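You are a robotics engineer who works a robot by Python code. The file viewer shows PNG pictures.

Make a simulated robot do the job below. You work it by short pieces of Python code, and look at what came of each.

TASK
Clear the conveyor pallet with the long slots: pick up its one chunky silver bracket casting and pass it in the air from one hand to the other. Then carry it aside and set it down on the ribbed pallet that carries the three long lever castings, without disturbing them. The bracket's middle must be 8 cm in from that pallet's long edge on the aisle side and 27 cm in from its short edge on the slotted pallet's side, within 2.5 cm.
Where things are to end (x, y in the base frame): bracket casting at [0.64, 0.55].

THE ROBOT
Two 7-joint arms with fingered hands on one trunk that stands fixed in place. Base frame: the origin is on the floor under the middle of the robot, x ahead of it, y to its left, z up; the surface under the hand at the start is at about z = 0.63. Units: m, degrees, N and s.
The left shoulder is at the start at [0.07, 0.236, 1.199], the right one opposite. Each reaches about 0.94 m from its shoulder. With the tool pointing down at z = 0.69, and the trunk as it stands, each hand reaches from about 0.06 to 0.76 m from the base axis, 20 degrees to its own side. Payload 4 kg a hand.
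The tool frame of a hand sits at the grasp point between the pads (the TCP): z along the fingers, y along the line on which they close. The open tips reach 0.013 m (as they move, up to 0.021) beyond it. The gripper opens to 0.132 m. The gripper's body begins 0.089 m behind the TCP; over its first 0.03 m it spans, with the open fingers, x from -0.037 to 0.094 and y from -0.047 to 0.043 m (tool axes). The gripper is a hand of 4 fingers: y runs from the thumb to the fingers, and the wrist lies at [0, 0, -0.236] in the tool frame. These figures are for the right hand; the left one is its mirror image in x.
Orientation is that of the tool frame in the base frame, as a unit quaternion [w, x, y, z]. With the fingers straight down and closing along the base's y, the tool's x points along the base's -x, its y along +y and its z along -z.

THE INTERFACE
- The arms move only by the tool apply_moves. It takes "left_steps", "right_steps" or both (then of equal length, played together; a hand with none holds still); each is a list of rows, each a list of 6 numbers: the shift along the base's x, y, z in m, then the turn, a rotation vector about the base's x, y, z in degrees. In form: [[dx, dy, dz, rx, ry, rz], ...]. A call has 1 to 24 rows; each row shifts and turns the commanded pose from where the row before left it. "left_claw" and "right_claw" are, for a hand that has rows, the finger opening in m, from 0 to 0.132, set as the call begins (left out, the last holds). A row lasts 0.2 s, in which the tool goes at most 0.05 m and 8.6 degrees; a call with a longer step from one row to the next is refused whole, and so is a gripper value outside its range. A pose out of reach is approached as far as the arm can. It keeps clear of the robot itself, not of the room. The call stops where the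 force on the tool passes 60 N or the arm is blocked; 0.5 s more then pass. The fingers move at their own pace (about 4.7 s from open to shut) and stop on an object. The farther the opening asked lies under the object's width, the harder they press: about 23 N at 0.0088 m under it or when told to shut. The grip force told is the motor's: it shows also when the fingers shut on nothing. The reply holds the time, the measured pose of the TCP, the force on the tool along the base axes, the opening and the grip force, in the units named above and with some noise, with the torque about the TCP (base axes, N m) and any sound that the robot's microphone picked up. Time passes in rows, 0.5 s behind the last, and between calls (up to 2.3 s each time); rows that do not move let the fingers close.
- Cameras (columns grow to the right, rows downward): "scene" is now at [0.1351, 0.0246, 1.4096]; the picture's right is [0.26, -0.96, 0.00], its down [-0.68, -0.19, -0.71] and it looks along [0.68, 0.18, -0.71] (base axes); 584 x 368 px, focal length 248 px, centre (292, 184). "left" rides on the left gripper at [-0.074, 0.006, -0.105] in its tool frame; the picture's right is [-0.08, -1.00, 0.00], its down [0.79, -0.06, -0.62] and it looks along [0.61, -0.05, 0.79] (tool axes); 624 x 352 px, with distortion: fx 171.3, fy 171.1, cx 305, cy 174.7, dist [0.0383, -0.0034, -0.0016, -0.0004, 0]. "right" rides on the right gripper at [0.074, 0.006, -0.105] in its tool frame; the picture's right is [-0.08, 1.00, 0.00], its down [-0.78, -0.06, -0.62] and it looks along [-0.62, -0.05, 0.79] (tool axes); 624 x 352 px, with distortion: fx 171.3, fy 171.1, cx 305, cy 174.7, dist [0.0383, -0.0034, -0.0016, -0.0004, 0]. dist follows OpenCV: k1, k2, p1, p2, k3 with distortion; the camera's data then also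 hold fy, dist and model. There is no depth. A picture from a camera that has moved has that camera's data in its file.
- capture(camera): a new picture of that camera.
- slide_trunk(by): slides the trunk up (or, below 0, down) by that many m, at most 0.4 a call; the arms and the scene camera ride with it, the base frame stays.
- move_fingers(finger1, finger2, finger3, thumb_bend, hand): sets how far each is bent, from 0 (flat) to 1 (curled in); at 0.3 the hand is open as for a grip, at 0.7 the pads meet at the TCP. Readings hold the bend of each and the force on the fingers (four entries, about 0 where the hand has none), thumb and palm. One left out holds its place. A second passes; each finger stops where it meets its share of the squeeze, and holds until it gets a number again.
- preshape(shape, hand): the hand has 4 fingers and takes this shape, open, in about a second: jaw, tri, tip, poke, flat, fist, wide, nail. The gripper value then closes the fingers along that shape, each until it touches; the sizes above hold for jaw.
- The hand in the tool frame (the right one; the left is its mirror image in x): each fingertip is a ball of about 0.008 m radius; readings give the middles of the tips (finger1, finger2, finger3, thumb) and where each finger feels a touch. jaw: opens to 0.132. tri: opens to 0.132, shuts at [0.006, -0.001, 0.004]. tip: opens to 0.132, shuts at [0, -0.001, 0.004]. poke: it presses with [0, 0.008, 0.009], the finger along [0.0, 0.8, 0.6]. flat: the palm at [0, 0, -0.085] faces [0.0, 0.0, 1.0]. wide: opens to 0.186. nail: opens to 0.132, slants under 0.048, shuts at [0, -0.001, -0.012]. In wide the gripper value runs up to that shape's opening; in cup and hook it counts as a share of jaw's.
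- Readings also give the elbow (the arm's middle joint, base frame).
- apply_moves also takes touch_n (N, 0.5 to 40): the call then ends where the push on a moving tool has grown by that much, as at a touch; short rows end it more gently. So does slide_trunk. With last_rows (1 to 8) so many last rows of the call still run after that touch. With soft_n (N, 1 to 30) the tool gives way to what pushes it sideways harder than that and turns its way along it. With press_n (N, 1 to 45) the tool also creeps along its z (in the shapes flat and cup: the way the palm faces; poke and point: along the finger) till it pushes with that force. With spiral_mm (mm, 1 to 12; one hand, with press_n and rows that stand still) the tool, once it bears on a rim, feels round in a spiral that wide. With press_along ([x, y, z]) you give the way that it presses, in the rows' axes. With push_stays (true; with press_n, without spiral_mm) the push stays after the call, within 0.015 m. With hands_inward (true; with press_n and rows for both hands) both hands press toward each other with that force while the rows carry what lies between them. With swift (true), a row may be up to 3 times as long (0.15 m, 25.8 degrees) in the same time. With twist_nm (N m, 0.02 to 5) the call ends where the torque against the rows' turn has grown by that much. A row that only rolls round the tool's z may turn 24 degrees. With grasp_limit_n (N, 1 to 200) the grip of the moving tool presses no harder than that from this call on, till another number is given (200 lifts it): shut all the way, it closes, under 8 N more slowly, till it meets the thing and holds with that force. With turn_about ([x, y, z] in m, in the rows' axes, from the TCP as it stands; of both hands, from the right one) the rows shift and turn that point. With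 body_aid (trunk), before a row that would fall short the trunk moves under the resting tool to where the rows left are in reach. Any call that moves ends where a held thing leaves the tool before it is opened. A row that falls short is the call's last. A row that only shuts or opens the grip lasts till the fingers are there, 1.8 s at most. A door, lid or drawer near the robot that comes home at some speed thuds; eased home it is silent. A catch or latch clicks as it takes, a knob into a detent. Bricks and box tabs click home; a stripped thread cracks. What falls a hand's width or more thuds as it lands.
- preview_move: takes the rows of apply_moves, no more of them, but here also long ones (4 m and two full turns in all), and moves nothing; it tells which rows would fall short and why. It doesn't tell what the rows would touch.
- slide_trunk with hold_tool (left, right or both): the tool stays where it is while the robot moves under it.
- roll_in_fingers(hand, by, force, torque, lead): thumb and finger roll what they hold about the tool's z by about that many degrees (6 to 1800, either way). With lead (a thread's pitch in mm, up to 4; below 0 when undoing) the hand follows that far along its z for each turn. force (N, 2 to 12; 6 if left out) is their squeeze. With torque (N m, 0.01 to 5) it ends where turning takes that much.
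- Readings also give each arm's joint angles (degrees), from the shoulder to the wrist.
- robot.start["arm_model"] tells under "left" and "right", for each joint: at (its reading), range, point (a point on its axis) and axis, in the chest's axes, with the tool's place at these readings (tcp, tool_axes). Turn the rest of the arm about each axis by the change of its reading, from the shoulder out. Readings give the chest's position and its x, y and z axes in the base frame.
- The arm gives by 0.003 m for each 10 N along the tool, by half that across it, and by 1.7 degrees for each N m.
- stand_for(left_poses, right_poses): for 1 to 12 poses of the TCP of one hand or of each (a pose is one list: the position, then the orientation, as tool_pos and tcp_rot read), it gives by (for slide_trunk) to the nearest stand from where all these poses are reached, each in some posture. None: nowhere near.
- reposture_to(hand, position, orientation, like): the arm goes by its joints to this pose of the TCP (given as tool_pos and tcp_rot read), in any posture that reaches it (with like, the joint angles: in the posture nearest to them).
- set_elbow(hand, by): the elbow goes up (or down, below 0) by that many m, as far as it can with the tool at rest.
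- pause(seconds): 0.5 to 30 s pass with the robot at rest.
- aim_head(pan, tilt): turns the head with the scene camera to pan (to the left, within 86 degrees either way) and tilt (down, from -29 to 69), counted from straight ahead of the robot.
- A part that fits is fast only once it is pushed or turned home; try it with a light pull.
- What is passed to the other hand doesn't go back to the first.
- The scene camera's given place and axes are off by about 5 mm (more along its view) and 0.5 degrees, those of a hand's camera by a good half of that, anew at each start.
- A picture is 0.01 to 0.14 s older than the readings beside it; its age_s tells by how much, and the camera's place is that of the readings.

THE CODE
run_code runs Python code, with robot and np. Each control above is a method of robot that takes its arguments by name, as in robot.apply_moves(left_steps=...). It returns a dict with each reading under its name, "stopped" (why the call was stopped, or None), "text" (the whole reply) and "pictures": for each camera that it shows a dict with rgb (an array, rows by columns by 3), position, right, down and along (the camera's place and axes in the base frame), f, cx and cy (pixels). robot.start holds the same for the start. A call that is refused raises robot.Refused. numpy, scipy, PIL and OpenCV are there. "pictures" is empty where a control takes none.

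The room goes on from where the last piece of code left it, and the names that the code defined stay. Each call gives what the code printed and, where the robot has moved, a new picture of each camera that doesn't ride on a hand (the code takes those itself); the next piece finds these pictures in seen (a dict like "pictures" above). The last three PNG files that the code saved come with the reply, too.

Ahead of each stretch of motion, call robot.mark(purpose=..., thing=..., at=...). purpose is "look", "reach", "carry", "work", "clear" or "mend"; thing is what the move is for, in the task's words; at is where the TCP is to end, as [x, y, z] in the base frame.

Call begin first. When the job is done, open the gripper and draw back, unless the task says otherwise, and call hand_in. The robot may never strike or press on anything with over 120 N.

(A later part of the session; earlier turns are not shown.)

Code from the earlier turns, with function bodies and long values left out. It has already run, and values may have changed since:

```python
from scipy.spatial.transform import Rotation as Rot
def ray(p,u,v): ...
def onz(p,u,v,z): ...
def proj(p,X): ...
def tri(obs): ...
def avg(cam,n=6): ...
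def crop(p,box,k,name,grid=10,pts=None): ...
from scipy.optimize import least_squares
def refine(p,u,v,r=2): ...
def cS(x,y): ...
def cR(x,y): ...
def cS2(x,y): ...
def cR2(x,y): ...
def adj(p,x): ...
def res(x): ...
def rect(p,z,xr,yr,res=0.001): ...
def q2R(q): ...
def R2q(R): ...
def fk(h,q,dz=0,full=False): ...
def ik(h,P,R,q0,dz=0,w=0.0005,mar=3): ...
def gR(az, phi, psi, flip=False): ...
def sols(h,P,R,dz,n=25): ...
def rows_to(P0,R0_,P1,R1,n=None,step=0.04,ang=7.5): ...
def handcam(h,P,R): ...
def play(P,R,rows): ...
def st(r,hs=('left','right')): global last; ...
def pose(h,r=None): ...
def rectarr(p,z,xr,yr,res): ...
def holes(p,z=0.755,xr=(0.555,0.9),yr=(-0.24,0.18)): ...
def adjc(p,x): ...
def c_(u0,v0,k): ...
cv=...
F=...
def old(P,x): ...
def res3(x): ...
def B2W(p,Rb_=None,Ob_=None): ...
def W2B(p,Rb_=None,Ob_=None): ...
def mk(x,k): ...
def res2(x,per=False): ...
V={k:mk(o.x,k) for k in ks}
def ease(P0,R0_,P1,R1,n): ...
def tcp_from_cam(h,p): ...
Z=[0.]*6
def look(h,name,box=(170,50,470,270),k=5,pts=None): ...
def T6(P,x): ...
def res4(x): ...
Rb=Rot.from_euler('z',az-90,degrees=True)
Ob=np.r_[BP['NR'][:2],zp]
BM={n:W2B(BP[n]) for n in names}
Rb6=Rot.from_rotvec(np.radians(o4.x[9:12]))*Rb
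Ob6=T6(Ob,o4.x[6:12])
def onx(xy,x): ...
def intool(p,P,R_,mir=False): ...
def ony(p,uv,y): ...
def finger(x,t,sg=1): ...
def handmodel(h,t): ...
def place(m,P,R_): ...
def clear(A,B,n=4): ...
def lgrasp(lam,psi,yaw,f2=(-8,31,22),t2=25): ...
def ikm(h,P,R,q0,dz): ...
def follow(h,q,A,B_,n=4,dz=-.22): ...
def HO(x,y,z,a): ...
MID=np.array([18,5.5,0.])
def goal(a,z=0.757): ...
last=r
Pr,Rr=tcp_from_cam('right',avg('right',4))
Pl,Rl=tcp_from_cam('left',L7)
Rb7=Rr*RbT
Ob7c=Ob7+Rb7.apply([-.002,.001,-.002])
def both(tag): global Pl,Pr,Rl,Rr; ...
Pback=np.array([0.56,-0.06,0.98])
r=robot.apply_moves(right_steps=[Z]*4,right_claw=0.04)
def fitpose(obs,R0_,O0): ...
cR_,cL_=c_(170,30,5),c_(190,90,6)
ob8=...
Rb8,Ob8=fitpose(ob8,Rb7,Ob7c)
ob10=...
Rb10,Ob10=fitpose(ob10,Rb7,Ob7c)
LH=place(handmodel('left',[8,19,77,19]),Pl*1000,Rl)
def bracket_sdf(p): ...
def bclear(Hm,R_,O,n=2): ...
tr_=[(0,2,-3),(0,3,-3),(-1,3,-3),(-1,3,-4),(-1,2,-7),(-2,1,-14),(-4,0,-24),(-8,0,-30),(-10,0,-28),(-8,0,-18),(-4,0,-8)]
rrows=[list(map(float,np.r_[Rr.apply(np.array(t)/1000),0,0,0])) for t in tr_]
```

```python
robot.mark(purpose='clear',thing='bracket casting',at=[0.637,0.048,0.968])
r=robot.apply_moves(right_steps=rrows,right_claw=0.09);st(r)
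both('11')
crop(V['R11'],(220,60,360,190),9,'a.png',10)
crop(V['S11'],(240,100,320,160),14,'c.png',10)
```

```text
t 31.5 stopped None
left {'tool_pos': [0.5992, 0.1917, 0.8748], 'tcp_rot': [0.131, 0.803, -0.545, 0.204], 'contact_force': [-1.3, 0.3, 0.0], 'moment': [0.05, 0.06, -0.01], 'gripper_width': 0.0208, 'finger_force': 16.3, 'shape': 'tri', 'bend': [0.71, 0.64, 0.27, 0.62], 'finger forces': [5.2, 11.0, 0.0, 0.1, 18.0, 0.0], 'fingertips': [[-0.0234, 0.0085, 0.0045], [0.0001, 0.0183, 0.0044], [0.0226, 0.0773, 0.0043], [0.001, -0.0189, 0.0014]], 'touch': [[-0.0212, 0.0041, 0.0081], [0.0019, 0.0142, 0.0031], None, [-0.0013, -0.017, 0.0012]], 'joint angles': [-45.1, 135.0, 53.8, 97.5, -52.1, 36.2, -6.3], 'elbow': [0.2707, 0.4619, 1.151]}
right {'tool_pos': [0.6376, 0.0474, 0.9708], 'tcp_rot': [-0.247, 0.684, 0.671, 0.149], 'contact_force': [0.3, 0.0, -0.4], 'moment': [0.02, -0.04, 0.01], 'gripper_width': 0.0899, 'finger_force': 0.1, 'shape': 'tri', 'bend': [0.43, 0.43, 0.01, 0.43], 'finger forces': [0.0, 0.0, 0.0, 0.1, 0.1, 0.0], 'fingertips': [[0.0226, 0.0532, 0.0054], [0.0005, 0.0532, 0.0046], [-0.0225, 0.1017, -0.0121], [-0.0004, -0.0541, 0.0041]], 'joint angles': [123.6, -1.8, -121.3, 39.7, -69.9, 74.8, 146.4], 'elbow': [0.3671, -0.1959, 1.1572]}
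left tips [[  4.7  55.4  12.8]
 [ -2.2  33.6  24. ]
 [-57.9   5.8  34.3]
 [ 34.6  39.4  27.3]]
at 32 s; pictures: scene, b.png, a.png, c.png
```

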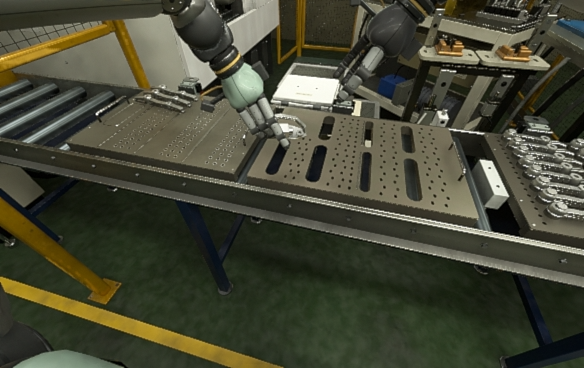

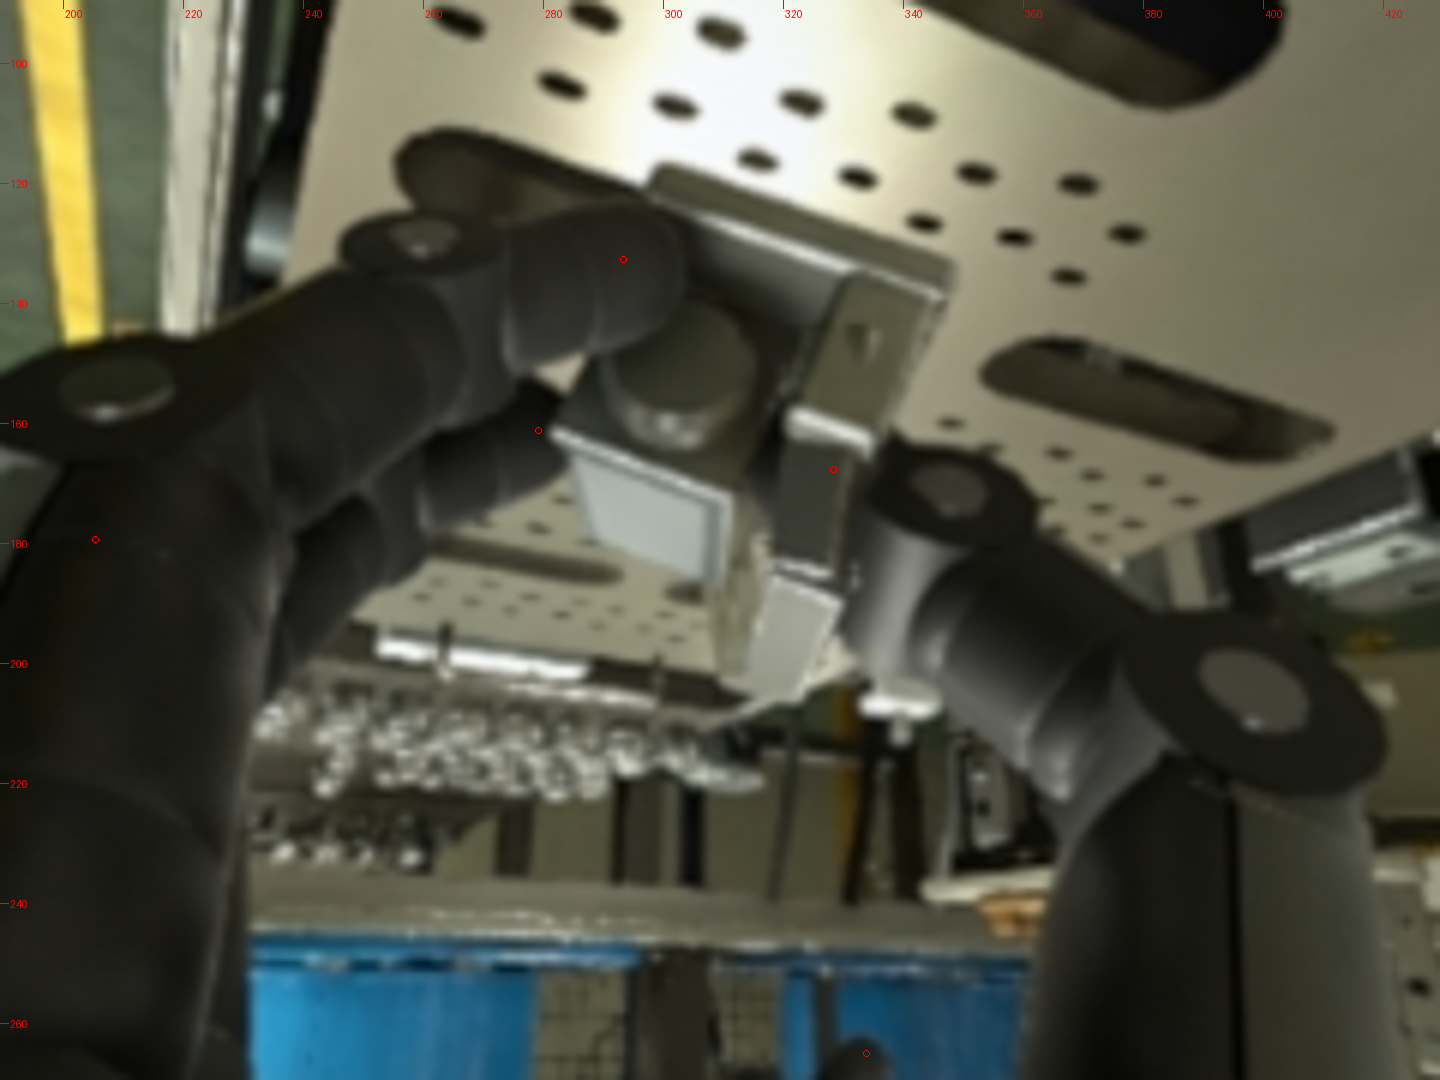

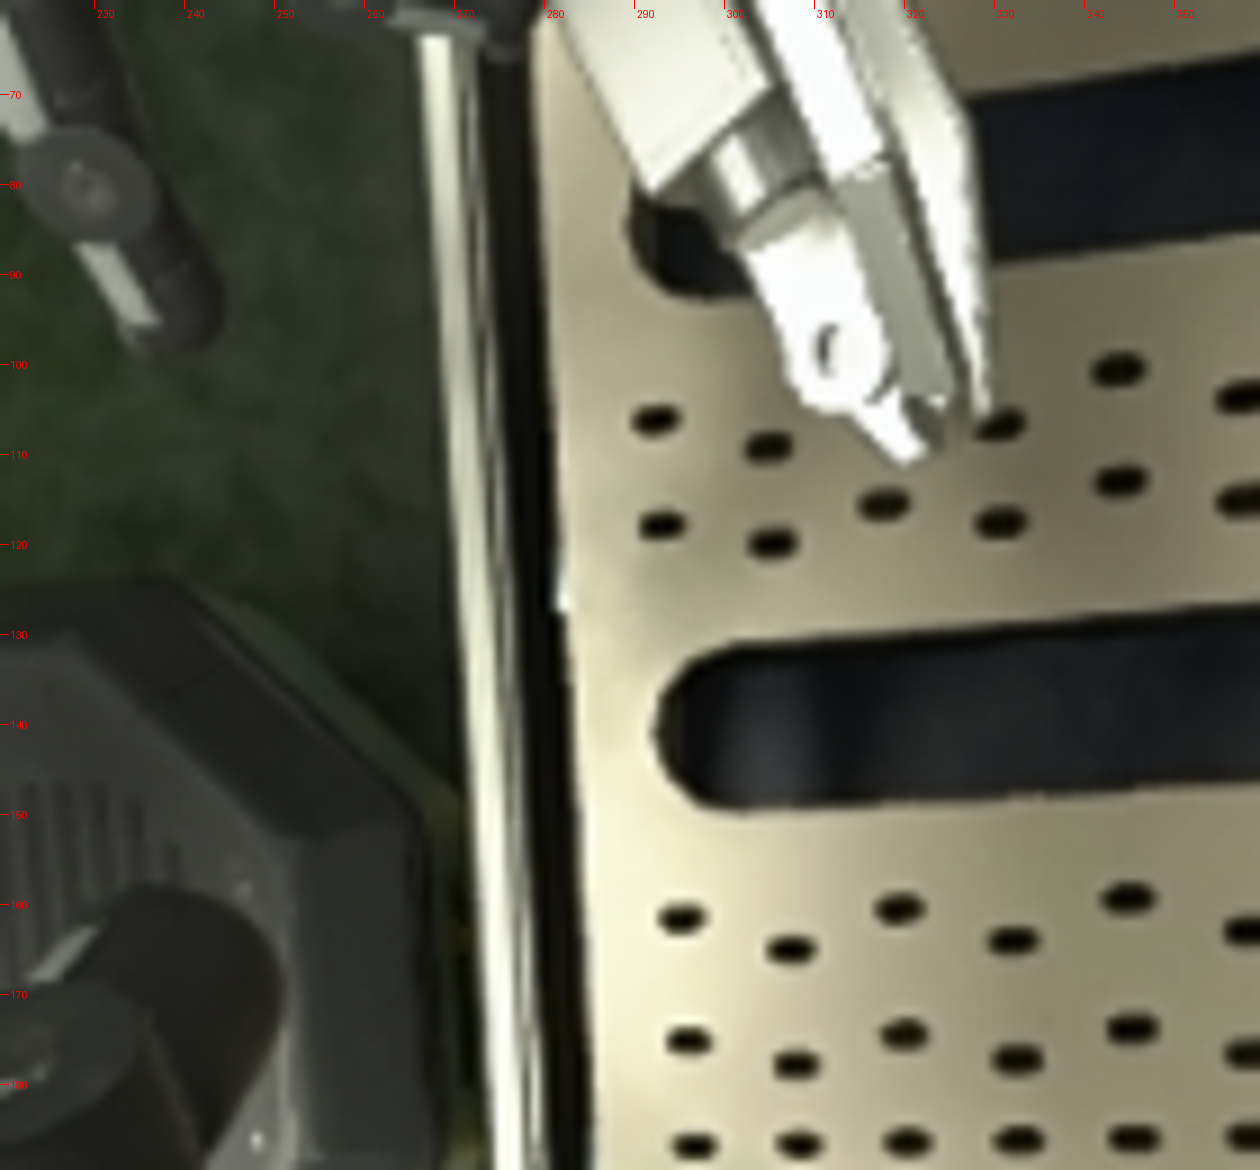

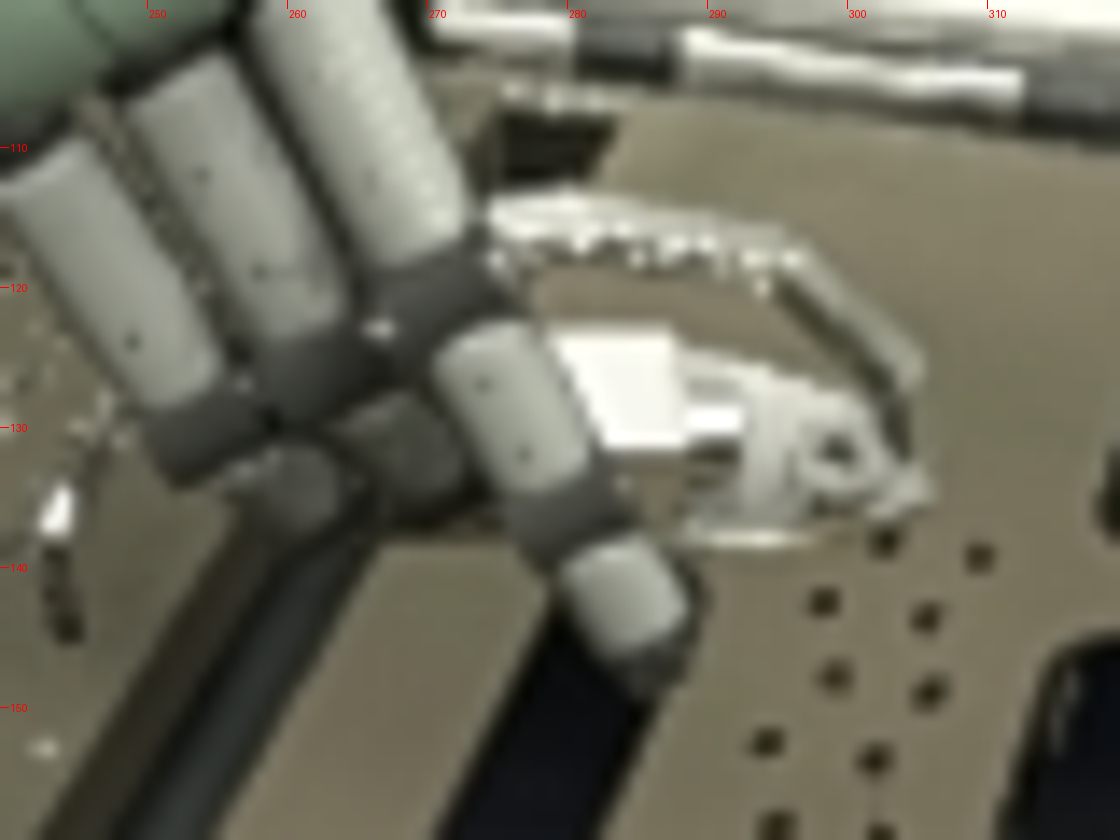

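```python
cv.update({'R8':cR_,'R10':cR_,'L8':cL_,'L10':cL_,'L11':cL_,'L7':c_(220,70,9),'R11':c_(220,60,9),'S11':c_(240,100,14)})
add={'R8':ob8['R8'][1],'L8':dict(ob8['L8'][1],eN=(597,178),eF=(908,222)),'R10':ob10['R10'][1],'L10':dict(ob10['L10'][1],eN=(655,163),eF=(955,264)),
'L7':dict(eN=(655,184),eF=(972,240),NL=(600,502),FL=(815,528),Di=(890,565),Do=(957,574),Ci=(836,772),Co=(893,783)),
'L11':dict(NL=(552,432),FL=(733,499),NR=(600,546),FR=(716,587),bNL=(645,197),Di=(772,576),Do=(840,599),Ci=(745,687),Co=(803,698),ear=(832,428),eN=(655,163),eF=(958,262)),
'R11':dict(NR=(650,196),FR=(772,87),Ai=(835,180),Ao=(886,155),boss=(838,352),bTip=(905,465)),
'S11':dict(boss=(838,450),NR=(690,450),FR=(674,330),bTip=(880,520))}
F2={n:dict(d) for n,d in F.items() if n not in ('A','C','D')}
for k,dd in add.items():
    for n,xy in dd.items(): F2.setdefault(n,{})[k]=xy
for k in ('R2','R4','R6'): F2['Di'].pop(k,None)
nm=list(F2)
state={'S0':0,'S1':0,'R0':0,'R1':0,'R2':1,'S2':1,'R4':2,'R6':3,'S6':3,'L7':4,'R8':4,'L8':4,'R10':5,'L10':5,'L11':6,'R11':6,'S11':6}
init=[(Rb,Ob+[.0335,.0666,0]),(Rb,Ob+[0,.002,0]),(Rb,Ob),(Rb6,Ob6),(Rb8,Ob8),(Rb10,Ob10),(Rb10,Ob10)]
BM.update(eN=np.array([0,58,0.]),eF=np.array([33,58,0.]))
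vs=list(state)
def unp(x):
    ps=[(Rot.from_rotvec(np.radians(x[6*i+3:6*i+6]))*init[i][0],init[i][1]+x[6*i:6*i+3]/1000) for i in range(7)]
    return ps,dict(zip(nm,x[42:42+3*len(nm)].reshape(-1,3))),x[42+3*len(nm):].reshape(-1,3)
def res5(x):
    ps,M_,off=unp(x);r=[]
    for j,k in enumerate(vs):
        ns=[n for n in nm if k in F2[n]]
        if ns: r+=list((proj(V[k],B2W([M_[n] for n in ns],*ps[state[k]])+off[j]/1000)-[cv[k](*F2[n][k]) for n in ns]).ravel()/.6)
    r+=list(x[12:18]*10)+list(x[2:5]*10)+list(x[8:11]*10)+list(off.ravel()/1.)
    r+=[(M_[n][2]-M_['NR'][2])*3 for n in ('FR','FL','NL')]+[M_['eN'][2]*2,M_['eF'][2]*2,(M_['bNL'][2]-M_['bTip'][2])*2]
    return np.array(r)
o5=least_squares(res5,np.r_[np.zeros(42),np.ravel([BM[n] for n in nm]),np.zeros(3*len(vs))],loss='soft_l1',max_nfev=40)
ps,M_,off=unp(o5.x);print(o5.fun.std());print({n:v.round(1).tolist() for n,v in M_.items()})
Rb11,Ob11=ps[6];print(np.degrees((Rb7.inv()*Rb11).as_rotvec()),np.degrees((Rb7.inv()*ps[5][0]).as_rotvec()),off[vs.index('L11')])
BM.update(M_)
RbL=Rl.inv()*Rb11;ObL=Rl.inv().apply(Ob11+off[vs.index('L11')]/2000-Pl)
print('tips',W2B(last['left_fingertips'],RbL,ObL).round(1),'\naxes',RbL.inv().as_matrix().T)
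for t in (0,10,20,30):
    Hm=place(handmodel('left',[8+t,18+t,77+min(t,24),19+t]),W2B([0,0,0],RbL,ObL),RbL.inv())
    print(t,{k:round(float((a[:,2]-a[:,3]).min()),1) for k,a in Hm.items()})
for a in (120,140,160,175,190):
    RG,OG=goal(a);RlG=RG*RbL.inv();PlG=OG-RlG.apply(ObL)
    q,e,m=follow('left',np.array(last['left_joint angles']),(Pl,Rl),(PlG,RlG),6)
    print(a,q.round(),round(e,4),round(m),fk('left',q,-.22,True)[2][[3,5]].ravel(),robot.preview_move(left_steps=rows_to(Pl,Rl,PlG,RlG,n=16))['text'].split('\n')[0][:150])
```

```text
0.8088324572765433
{'boss': [9.2, -28.1, 13.7], 'NR': [0.2, 0.1, 29.3], 'FR': [22.2, 1.0, 29.3], 'FL': [21.1, 43.2, 29.1], 'NL': [-1.5, 42.5, 29.0], 'bNL': [0.5, 57.9, 4.4], 'bTip': [7.8, -46.3, 4.2], 'bKink': [-1.8, -22.6, 5.2], 'bBlk': [-0.4, -0.0, 6.7], 'Ai': [27.8, -16.9, 40.1], 'Ao': [34.8, -19.1, 40.0], 'Bi': [18.4, -40.5, 20.4], 'Bo': [25.3, -43.8, 20.3], 'ear': [28.5, 57.3, 22.3], 'Ci': [30.8, 18.9, 44.4], 'Co': [38.2, 18.8, 43.9], 'Di': [28.2, 49.4, 37.2], 'Do': [36.0, 50.0, 37.1], 'eN': [-0.2, 57.7, -0.0], 'eF': [34.9, 59.4, 0.2]}
[  8.3816 -18.9462   9.2614] [  8.5897 -19.2107   8.4921] [ 0.0845 -0.416   0.5545]
tips [[  0.5  54.4  11.1]
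 [ -5.1  35.7  27.4]
 [-57.4  19.9  59.1]
 [ 31.   35.1  18.1]] 
axes [[ 0.1534 -0.8174  0.5553]
 [-0.9451  0.0428  0.324 ]
 [-0.2886 -0.5745 -0.7659]]
0 {'f1': 3.0, 'f2': 19.0, 'f3': 51.5, 'th': 7.1, 'body': 67.1, 'box': 121.5, 'cam': 51.2}
10 {'f1': 6.3, 'f2': 22.3, 'f3': 59.3, 'th': 3.8, 'body': 67.1, 'box': 121.5, 'cam': 51.2}
20 {'f1': 9.5, 'f2': 25.5, 'f3': 67.1, 'th': 0.6, 'body': 67.1, 'box': 121.5, 'cam': 51.2}
30 {'f1': 12.7, 'f2': 28.7, 'f3': 70.2, 'th': -2.8, 'body': 67.1, 'box': 121.5, 'cam': 51.2}
120 [-65. 130.  14.  37.  -3.  89.  -5.] 0.0244 1 [0.2903 0.4974 1.0476 0.5758 0.7044 0.9757] left hand would fall short: row 15, 16 (row 15: joint 1 at its end (1 is at the shoulder); short by 0.02 m and 1.0 degrees; no clear posture reaches t
140 [-63. 127.  24.  41. -34.  81. -16.] 0.0 3 [0.2765 0.5072 1.0522 0.5484 0.7076 0.9628] every row is in reach
160 [-50. 111.  38.  64. -50.  48.  -8.] 0.0 16 [0.1953 0.5535 1.0498 0.5001 0.6682 0.9628] every row is in reach
175 [-44. 102.  41.  79. -51.  28.   8.] 0.0 22 [0.1493 0.572  1.0272 0.4744 0.6291 0.9629] every row is in reach
190 [-43.  96.  45.  91. -53.  11.  24.] 0.0 23 [0.1276 0.5786 1.0084 0.4597 0.5846 0.9629] every row is in reach
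at 32 s; pictures: scene
```

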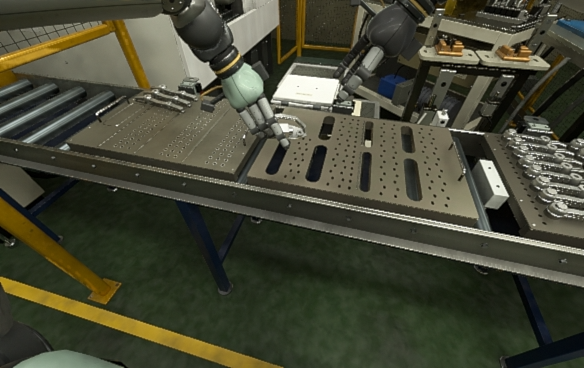

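```python
RG,OG=goal(174,0.7575);RlG=RG*RbL.inv();PlG=OG-RlG.apply(ObL)
n=18;w=np.sin(np.pi*(np.arange(n)+.5)/n);w/=w.sum();u=np.r_[0,np.cumsum(w)]
end=PlG+[0,0,0.022];rv=np.degrees((RlG*Rl.inv()).as_rotvec())
tt=np.clip((np.arange(n+1)-8)/(n-8),0,1);uz=tt*tt*(3-2*tt)
path=np.c_[Pl[0]+(end[0]-Pl[0])*u,Pl[1]+(end[1]-Pl[1])*u,Pl[2]+(end[2]-Pl[2])*uz]
lrows=[list(map(float,np.r_[path[i+1]-path[i],rv*w[i]])) for i in range(n)]
t=robot.preview_move(left_steps=lrows+[[0,0,-0.025,0,0,0]])['text'];print(t,PlG,np.linalg.norm(rv))
if t.startswith('every'):
    robot.mark(purpose='carry',thing='bracket casting',at=[float(v) for v in PlG])
    r=robot.apply_moves(left_steps=lrows);st(r,['left'])
    both('12')
    Rb12=Rl*RbL;Ob12=Pl+Rl.apply(ObL);pts=B2W(list(BM.values()),Rb12,Ob12)
    print(Pl,B2W(MID,Rb12,Ob12),Rb12.as_euler('xyz',degrees=True))
    crop(V['L12'],(0,0,624,352),2,'a.png',50)
    crop(V['S12'],(110,95,230,185),11,'c.png',10,pts=proj(V['S12'],pts))
```

```text
every row is in reach
left fingertips at the last pose, as now bent (base frame): [[0.585, 0.539, 0.765], [0.603, 0.53, 0.782], [0.614, 0.478, 0.813], [0.607, 0.567, 0.771]] [0.6037 0.5498 0.7823] 63.98110439602303
t 36.1 stopped None
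left {'tool_pos': [0.6025, 0.5497, 0.803], 'tcp_rot': [0.179, 0.94, -0.019, 0.291], 'contact_force': [-0.2, 0.5, 0.2], 'moment': [0.03, 0.03, -0.01], 'gripper_width': 0.0205, 'finger_force': 15.8, 'shape': 'tri', 'bend': [0.71, 0.64, 0.27, 0.62], 'finger forces': [4.4, 10.4, 0.0, 0.0, 16.2, 0.0], 'fingertips': [[-0.0234, 0.0085, 0.0045], [0.0001, 0.0183, 0.0044], [0.0226, 0.0773, 0.0043], [0.001, -0.0189, 0.0014]], 'touch': [[-0.0207, 0.005, 0.0086], [0.0009, 0.0142, 0.0032], None, [-0.0021, -0.0164, 0.0001]], 'joint angles': [-42.1, 101.6, 43.9, 78.8, -56.3, 28.9, 6.4], 'elbow': [0.1476, 0.5706, 1.0313]}
left tips [[ 84.8 377.8 -60.8]
 [100.7 366.3 -44.5]
 [ 98.1 312.  -12.4]
 [113.4 400.1 -54. ]]
[0.6045 0.5491 0.8037] [0.6367 0.5504 0.7789] [ 0.0319  0.0701 84.1984]
at 36 s; pictures: scene, b.png, a.png, c.png
```

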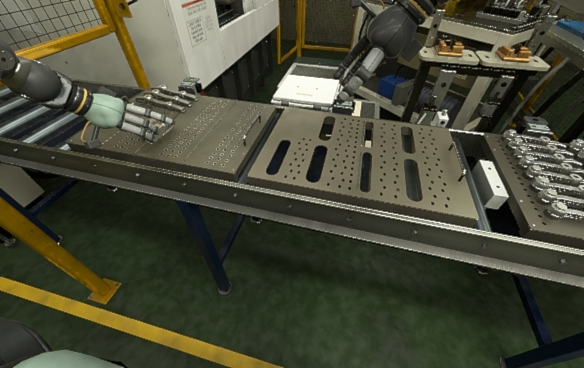

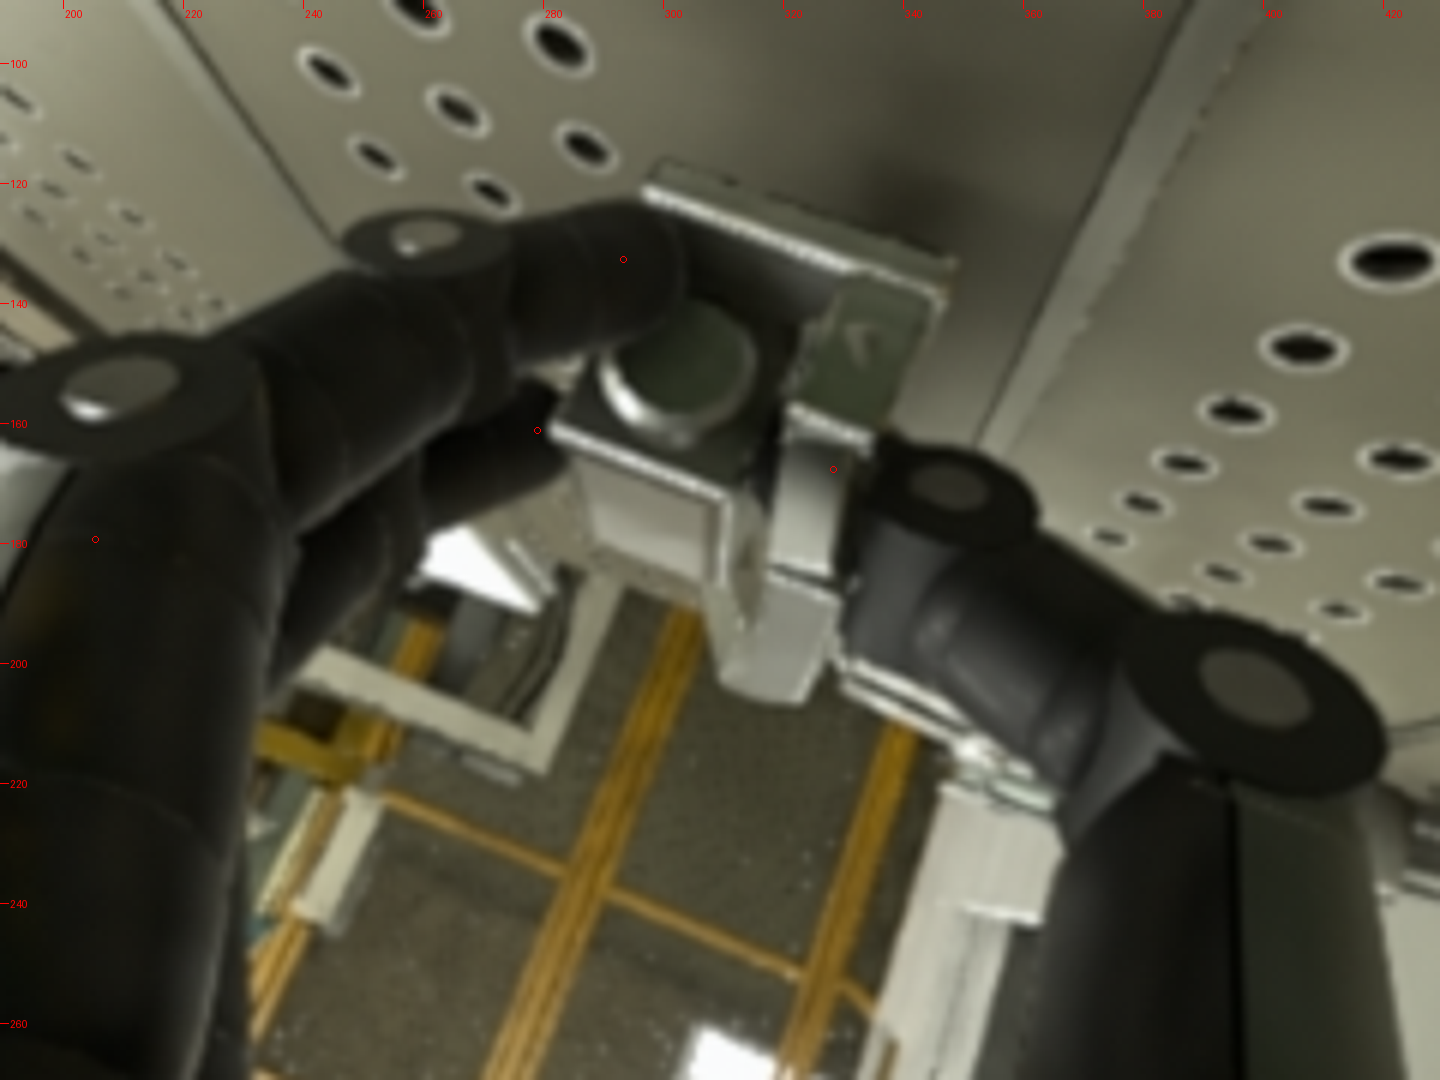

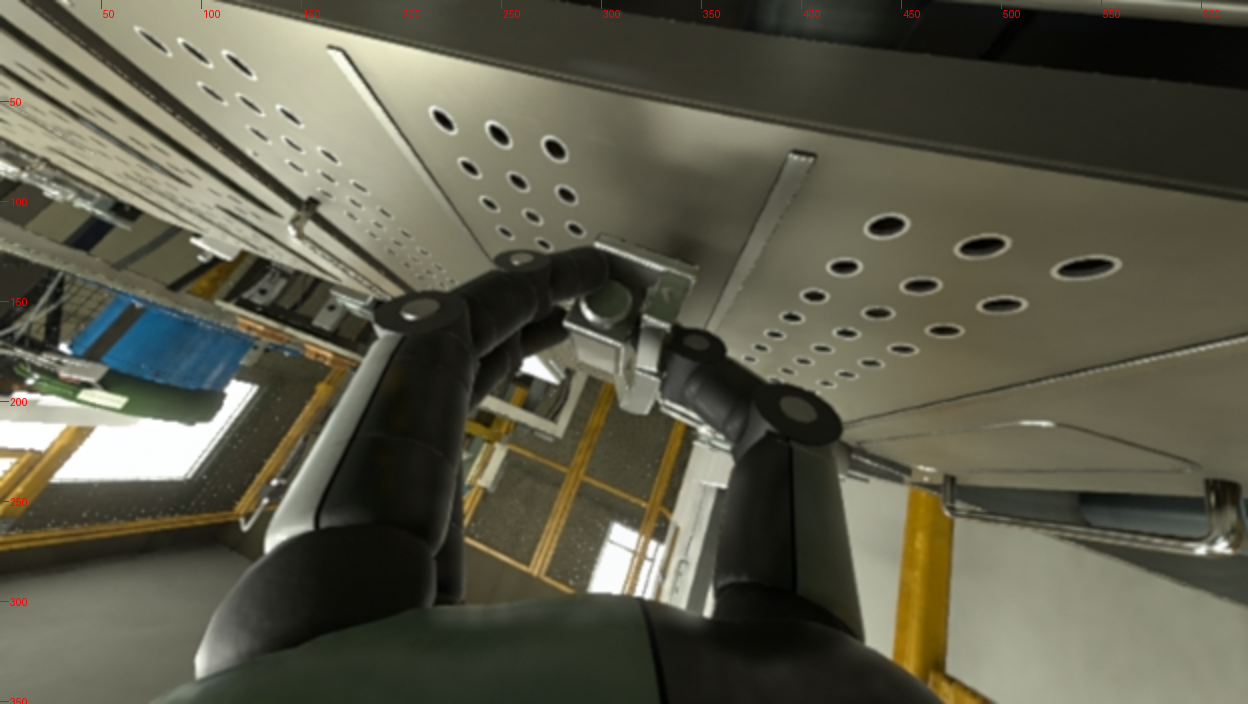

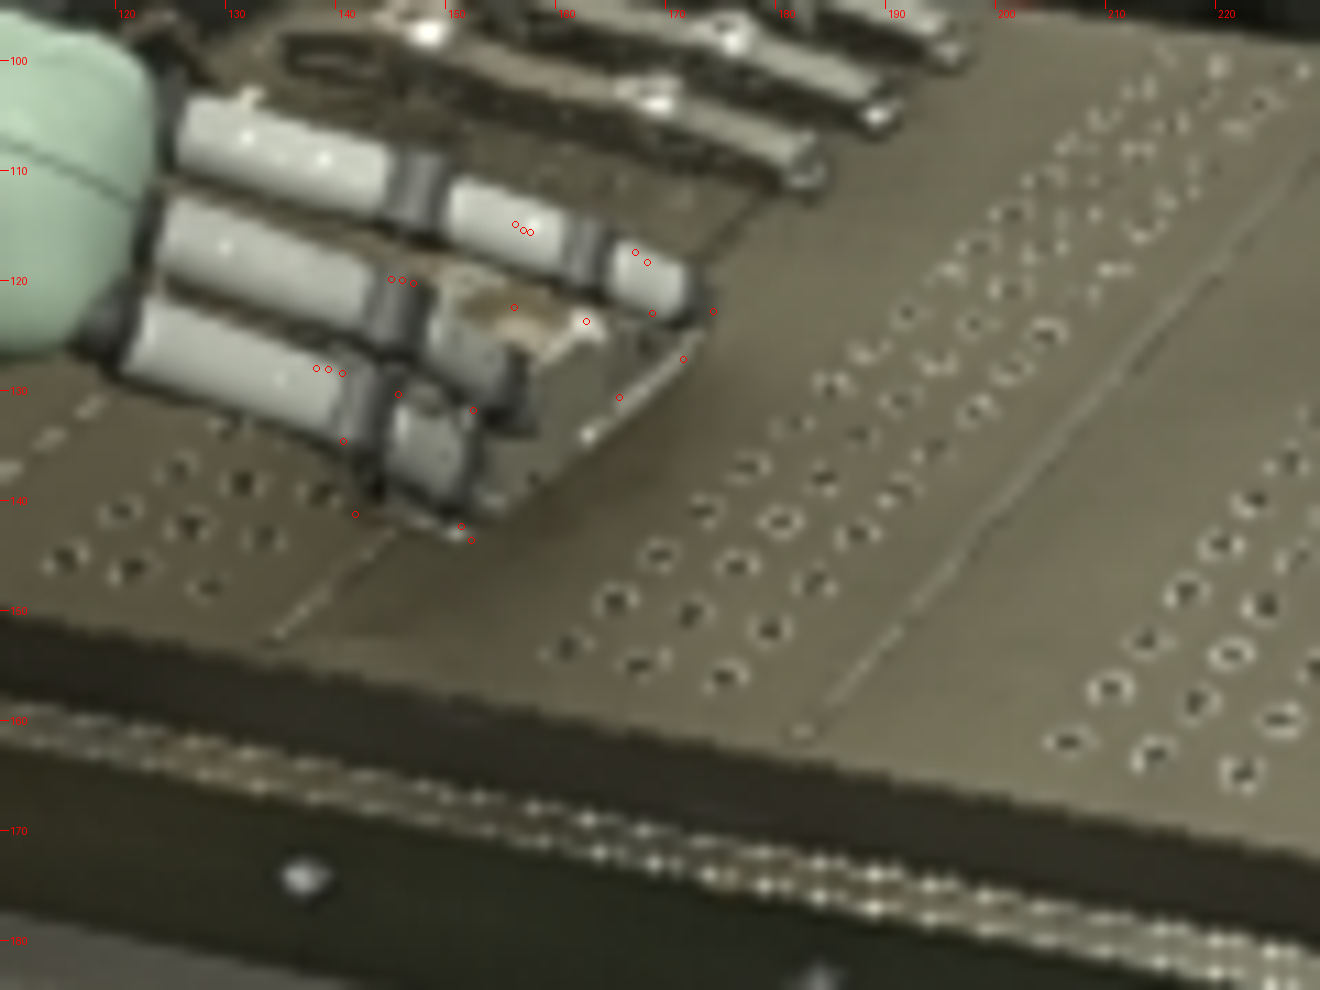

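```python
c1,c2=c_(0,0,2),c_(110,95,11)
zs=[]
for a,b in (((443,120),(724,678)),((498,134),(638,666)),((554,148),(568,647)),((886,226),(207,587)),((983,246),(133,568))):
    X,e=tri([(V['L12'],*c1(*a)),(V['S12'],*c2(*b))]);print(X,e);zs.append(X[2])
zr=np.mean(zs)
print('edge',onz(V['L12'],*c1(700,113),zr),'rib',onz(V['L12'],*c1(802,156),zr),'corner',onz(V['R7'],*c_(150,0,4)(518,278),zr),onz(V['S0'],245.5,224.5,zr))
if abs(zr-0.757)<0.006:
    r=robot.apply_moves(left_steps=[[-0.0007,0.0005,-0.005,0,0,0]]*3+[[0,0,-0.002,0,0,0]]*7,touch_n=3);st(r,['left'])
    both('13');print(Pl,B2W(MID,Rl*RbL,Pl+Rl.apply(ObL)))
    crop(V['S13'],(110,95,230,185),11,'c.png',10)
```

```text
[0.575  0.4691 0.7568] [0.0011, 0.0011]
[0.5737 0.4923 0.7572] [0.0014, 0.0014]
[0.5748 0.5134 0.7571] [0.0005, 0.0005]
[0.5715 0.6161 0.7591] [0.0011, 0.0011]
[0.5713 0.638  0.7602] [0.0003, 0.0003]
edge [0.553  0.5604 0.7581] rib [0.5587 0.5878 0.7581] corner [0.5546 0.2851 0.7581] [0.5488 0.2825 0.7581]
t 38.5 stopped stopped in row 9 (left hand): the force on the tool changed by as much as was asked; the commanded pose now lies on the row's line, as far along as the tool got
left {'tool_pos': [0.6016, 0.5513, 0.7799], 'tcp_rot': [0.18, 0.94, -0.019, 0.29], 'contact_force': [-0.3, -0.7, 1.4], 'moment': [-0.01, 0.13, 0.01], 'gripper_width': 0.0198, 'finger_force': 22.9, 'shape': 'tri', 'bend': [0.7, 0.64, 0.27, 0.63], 'finger forces': [9.3, 15.5, 0.0, 0.0, 22.5, 0.0], 'fingertips': [[-0.0234, 0.0085, 0.0045], [0.0001, 0.0183, 0.0044], [0.0226, 0.0773, 0.0043], [-0.0004, -0.018, 0.0017]], 'touch': [[-0.0232, 0.006, 0.0107], [0.0005, 0.0143, 0.0025], None, [-0.0018, -0.0142, 0.0008]], 'joint angles': [-43.9, 100.9, 42.6, 79.2, -53.2, 28.8, 6.4], 'elbow': [0.1484, 0.573, 1.0273]}
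left tips [[ 83.  379.6 -82.2]
 [ 98.8 368.  -65.9]
 [ 96.1 313.7 -33.8]
 [110.2 401.  -76.2]]
[0.6023 0.5504 0.7822] [0.6346 0.5516 0.7575]
at 38 s; pictures: scene, a.png, b.png, c.png
```

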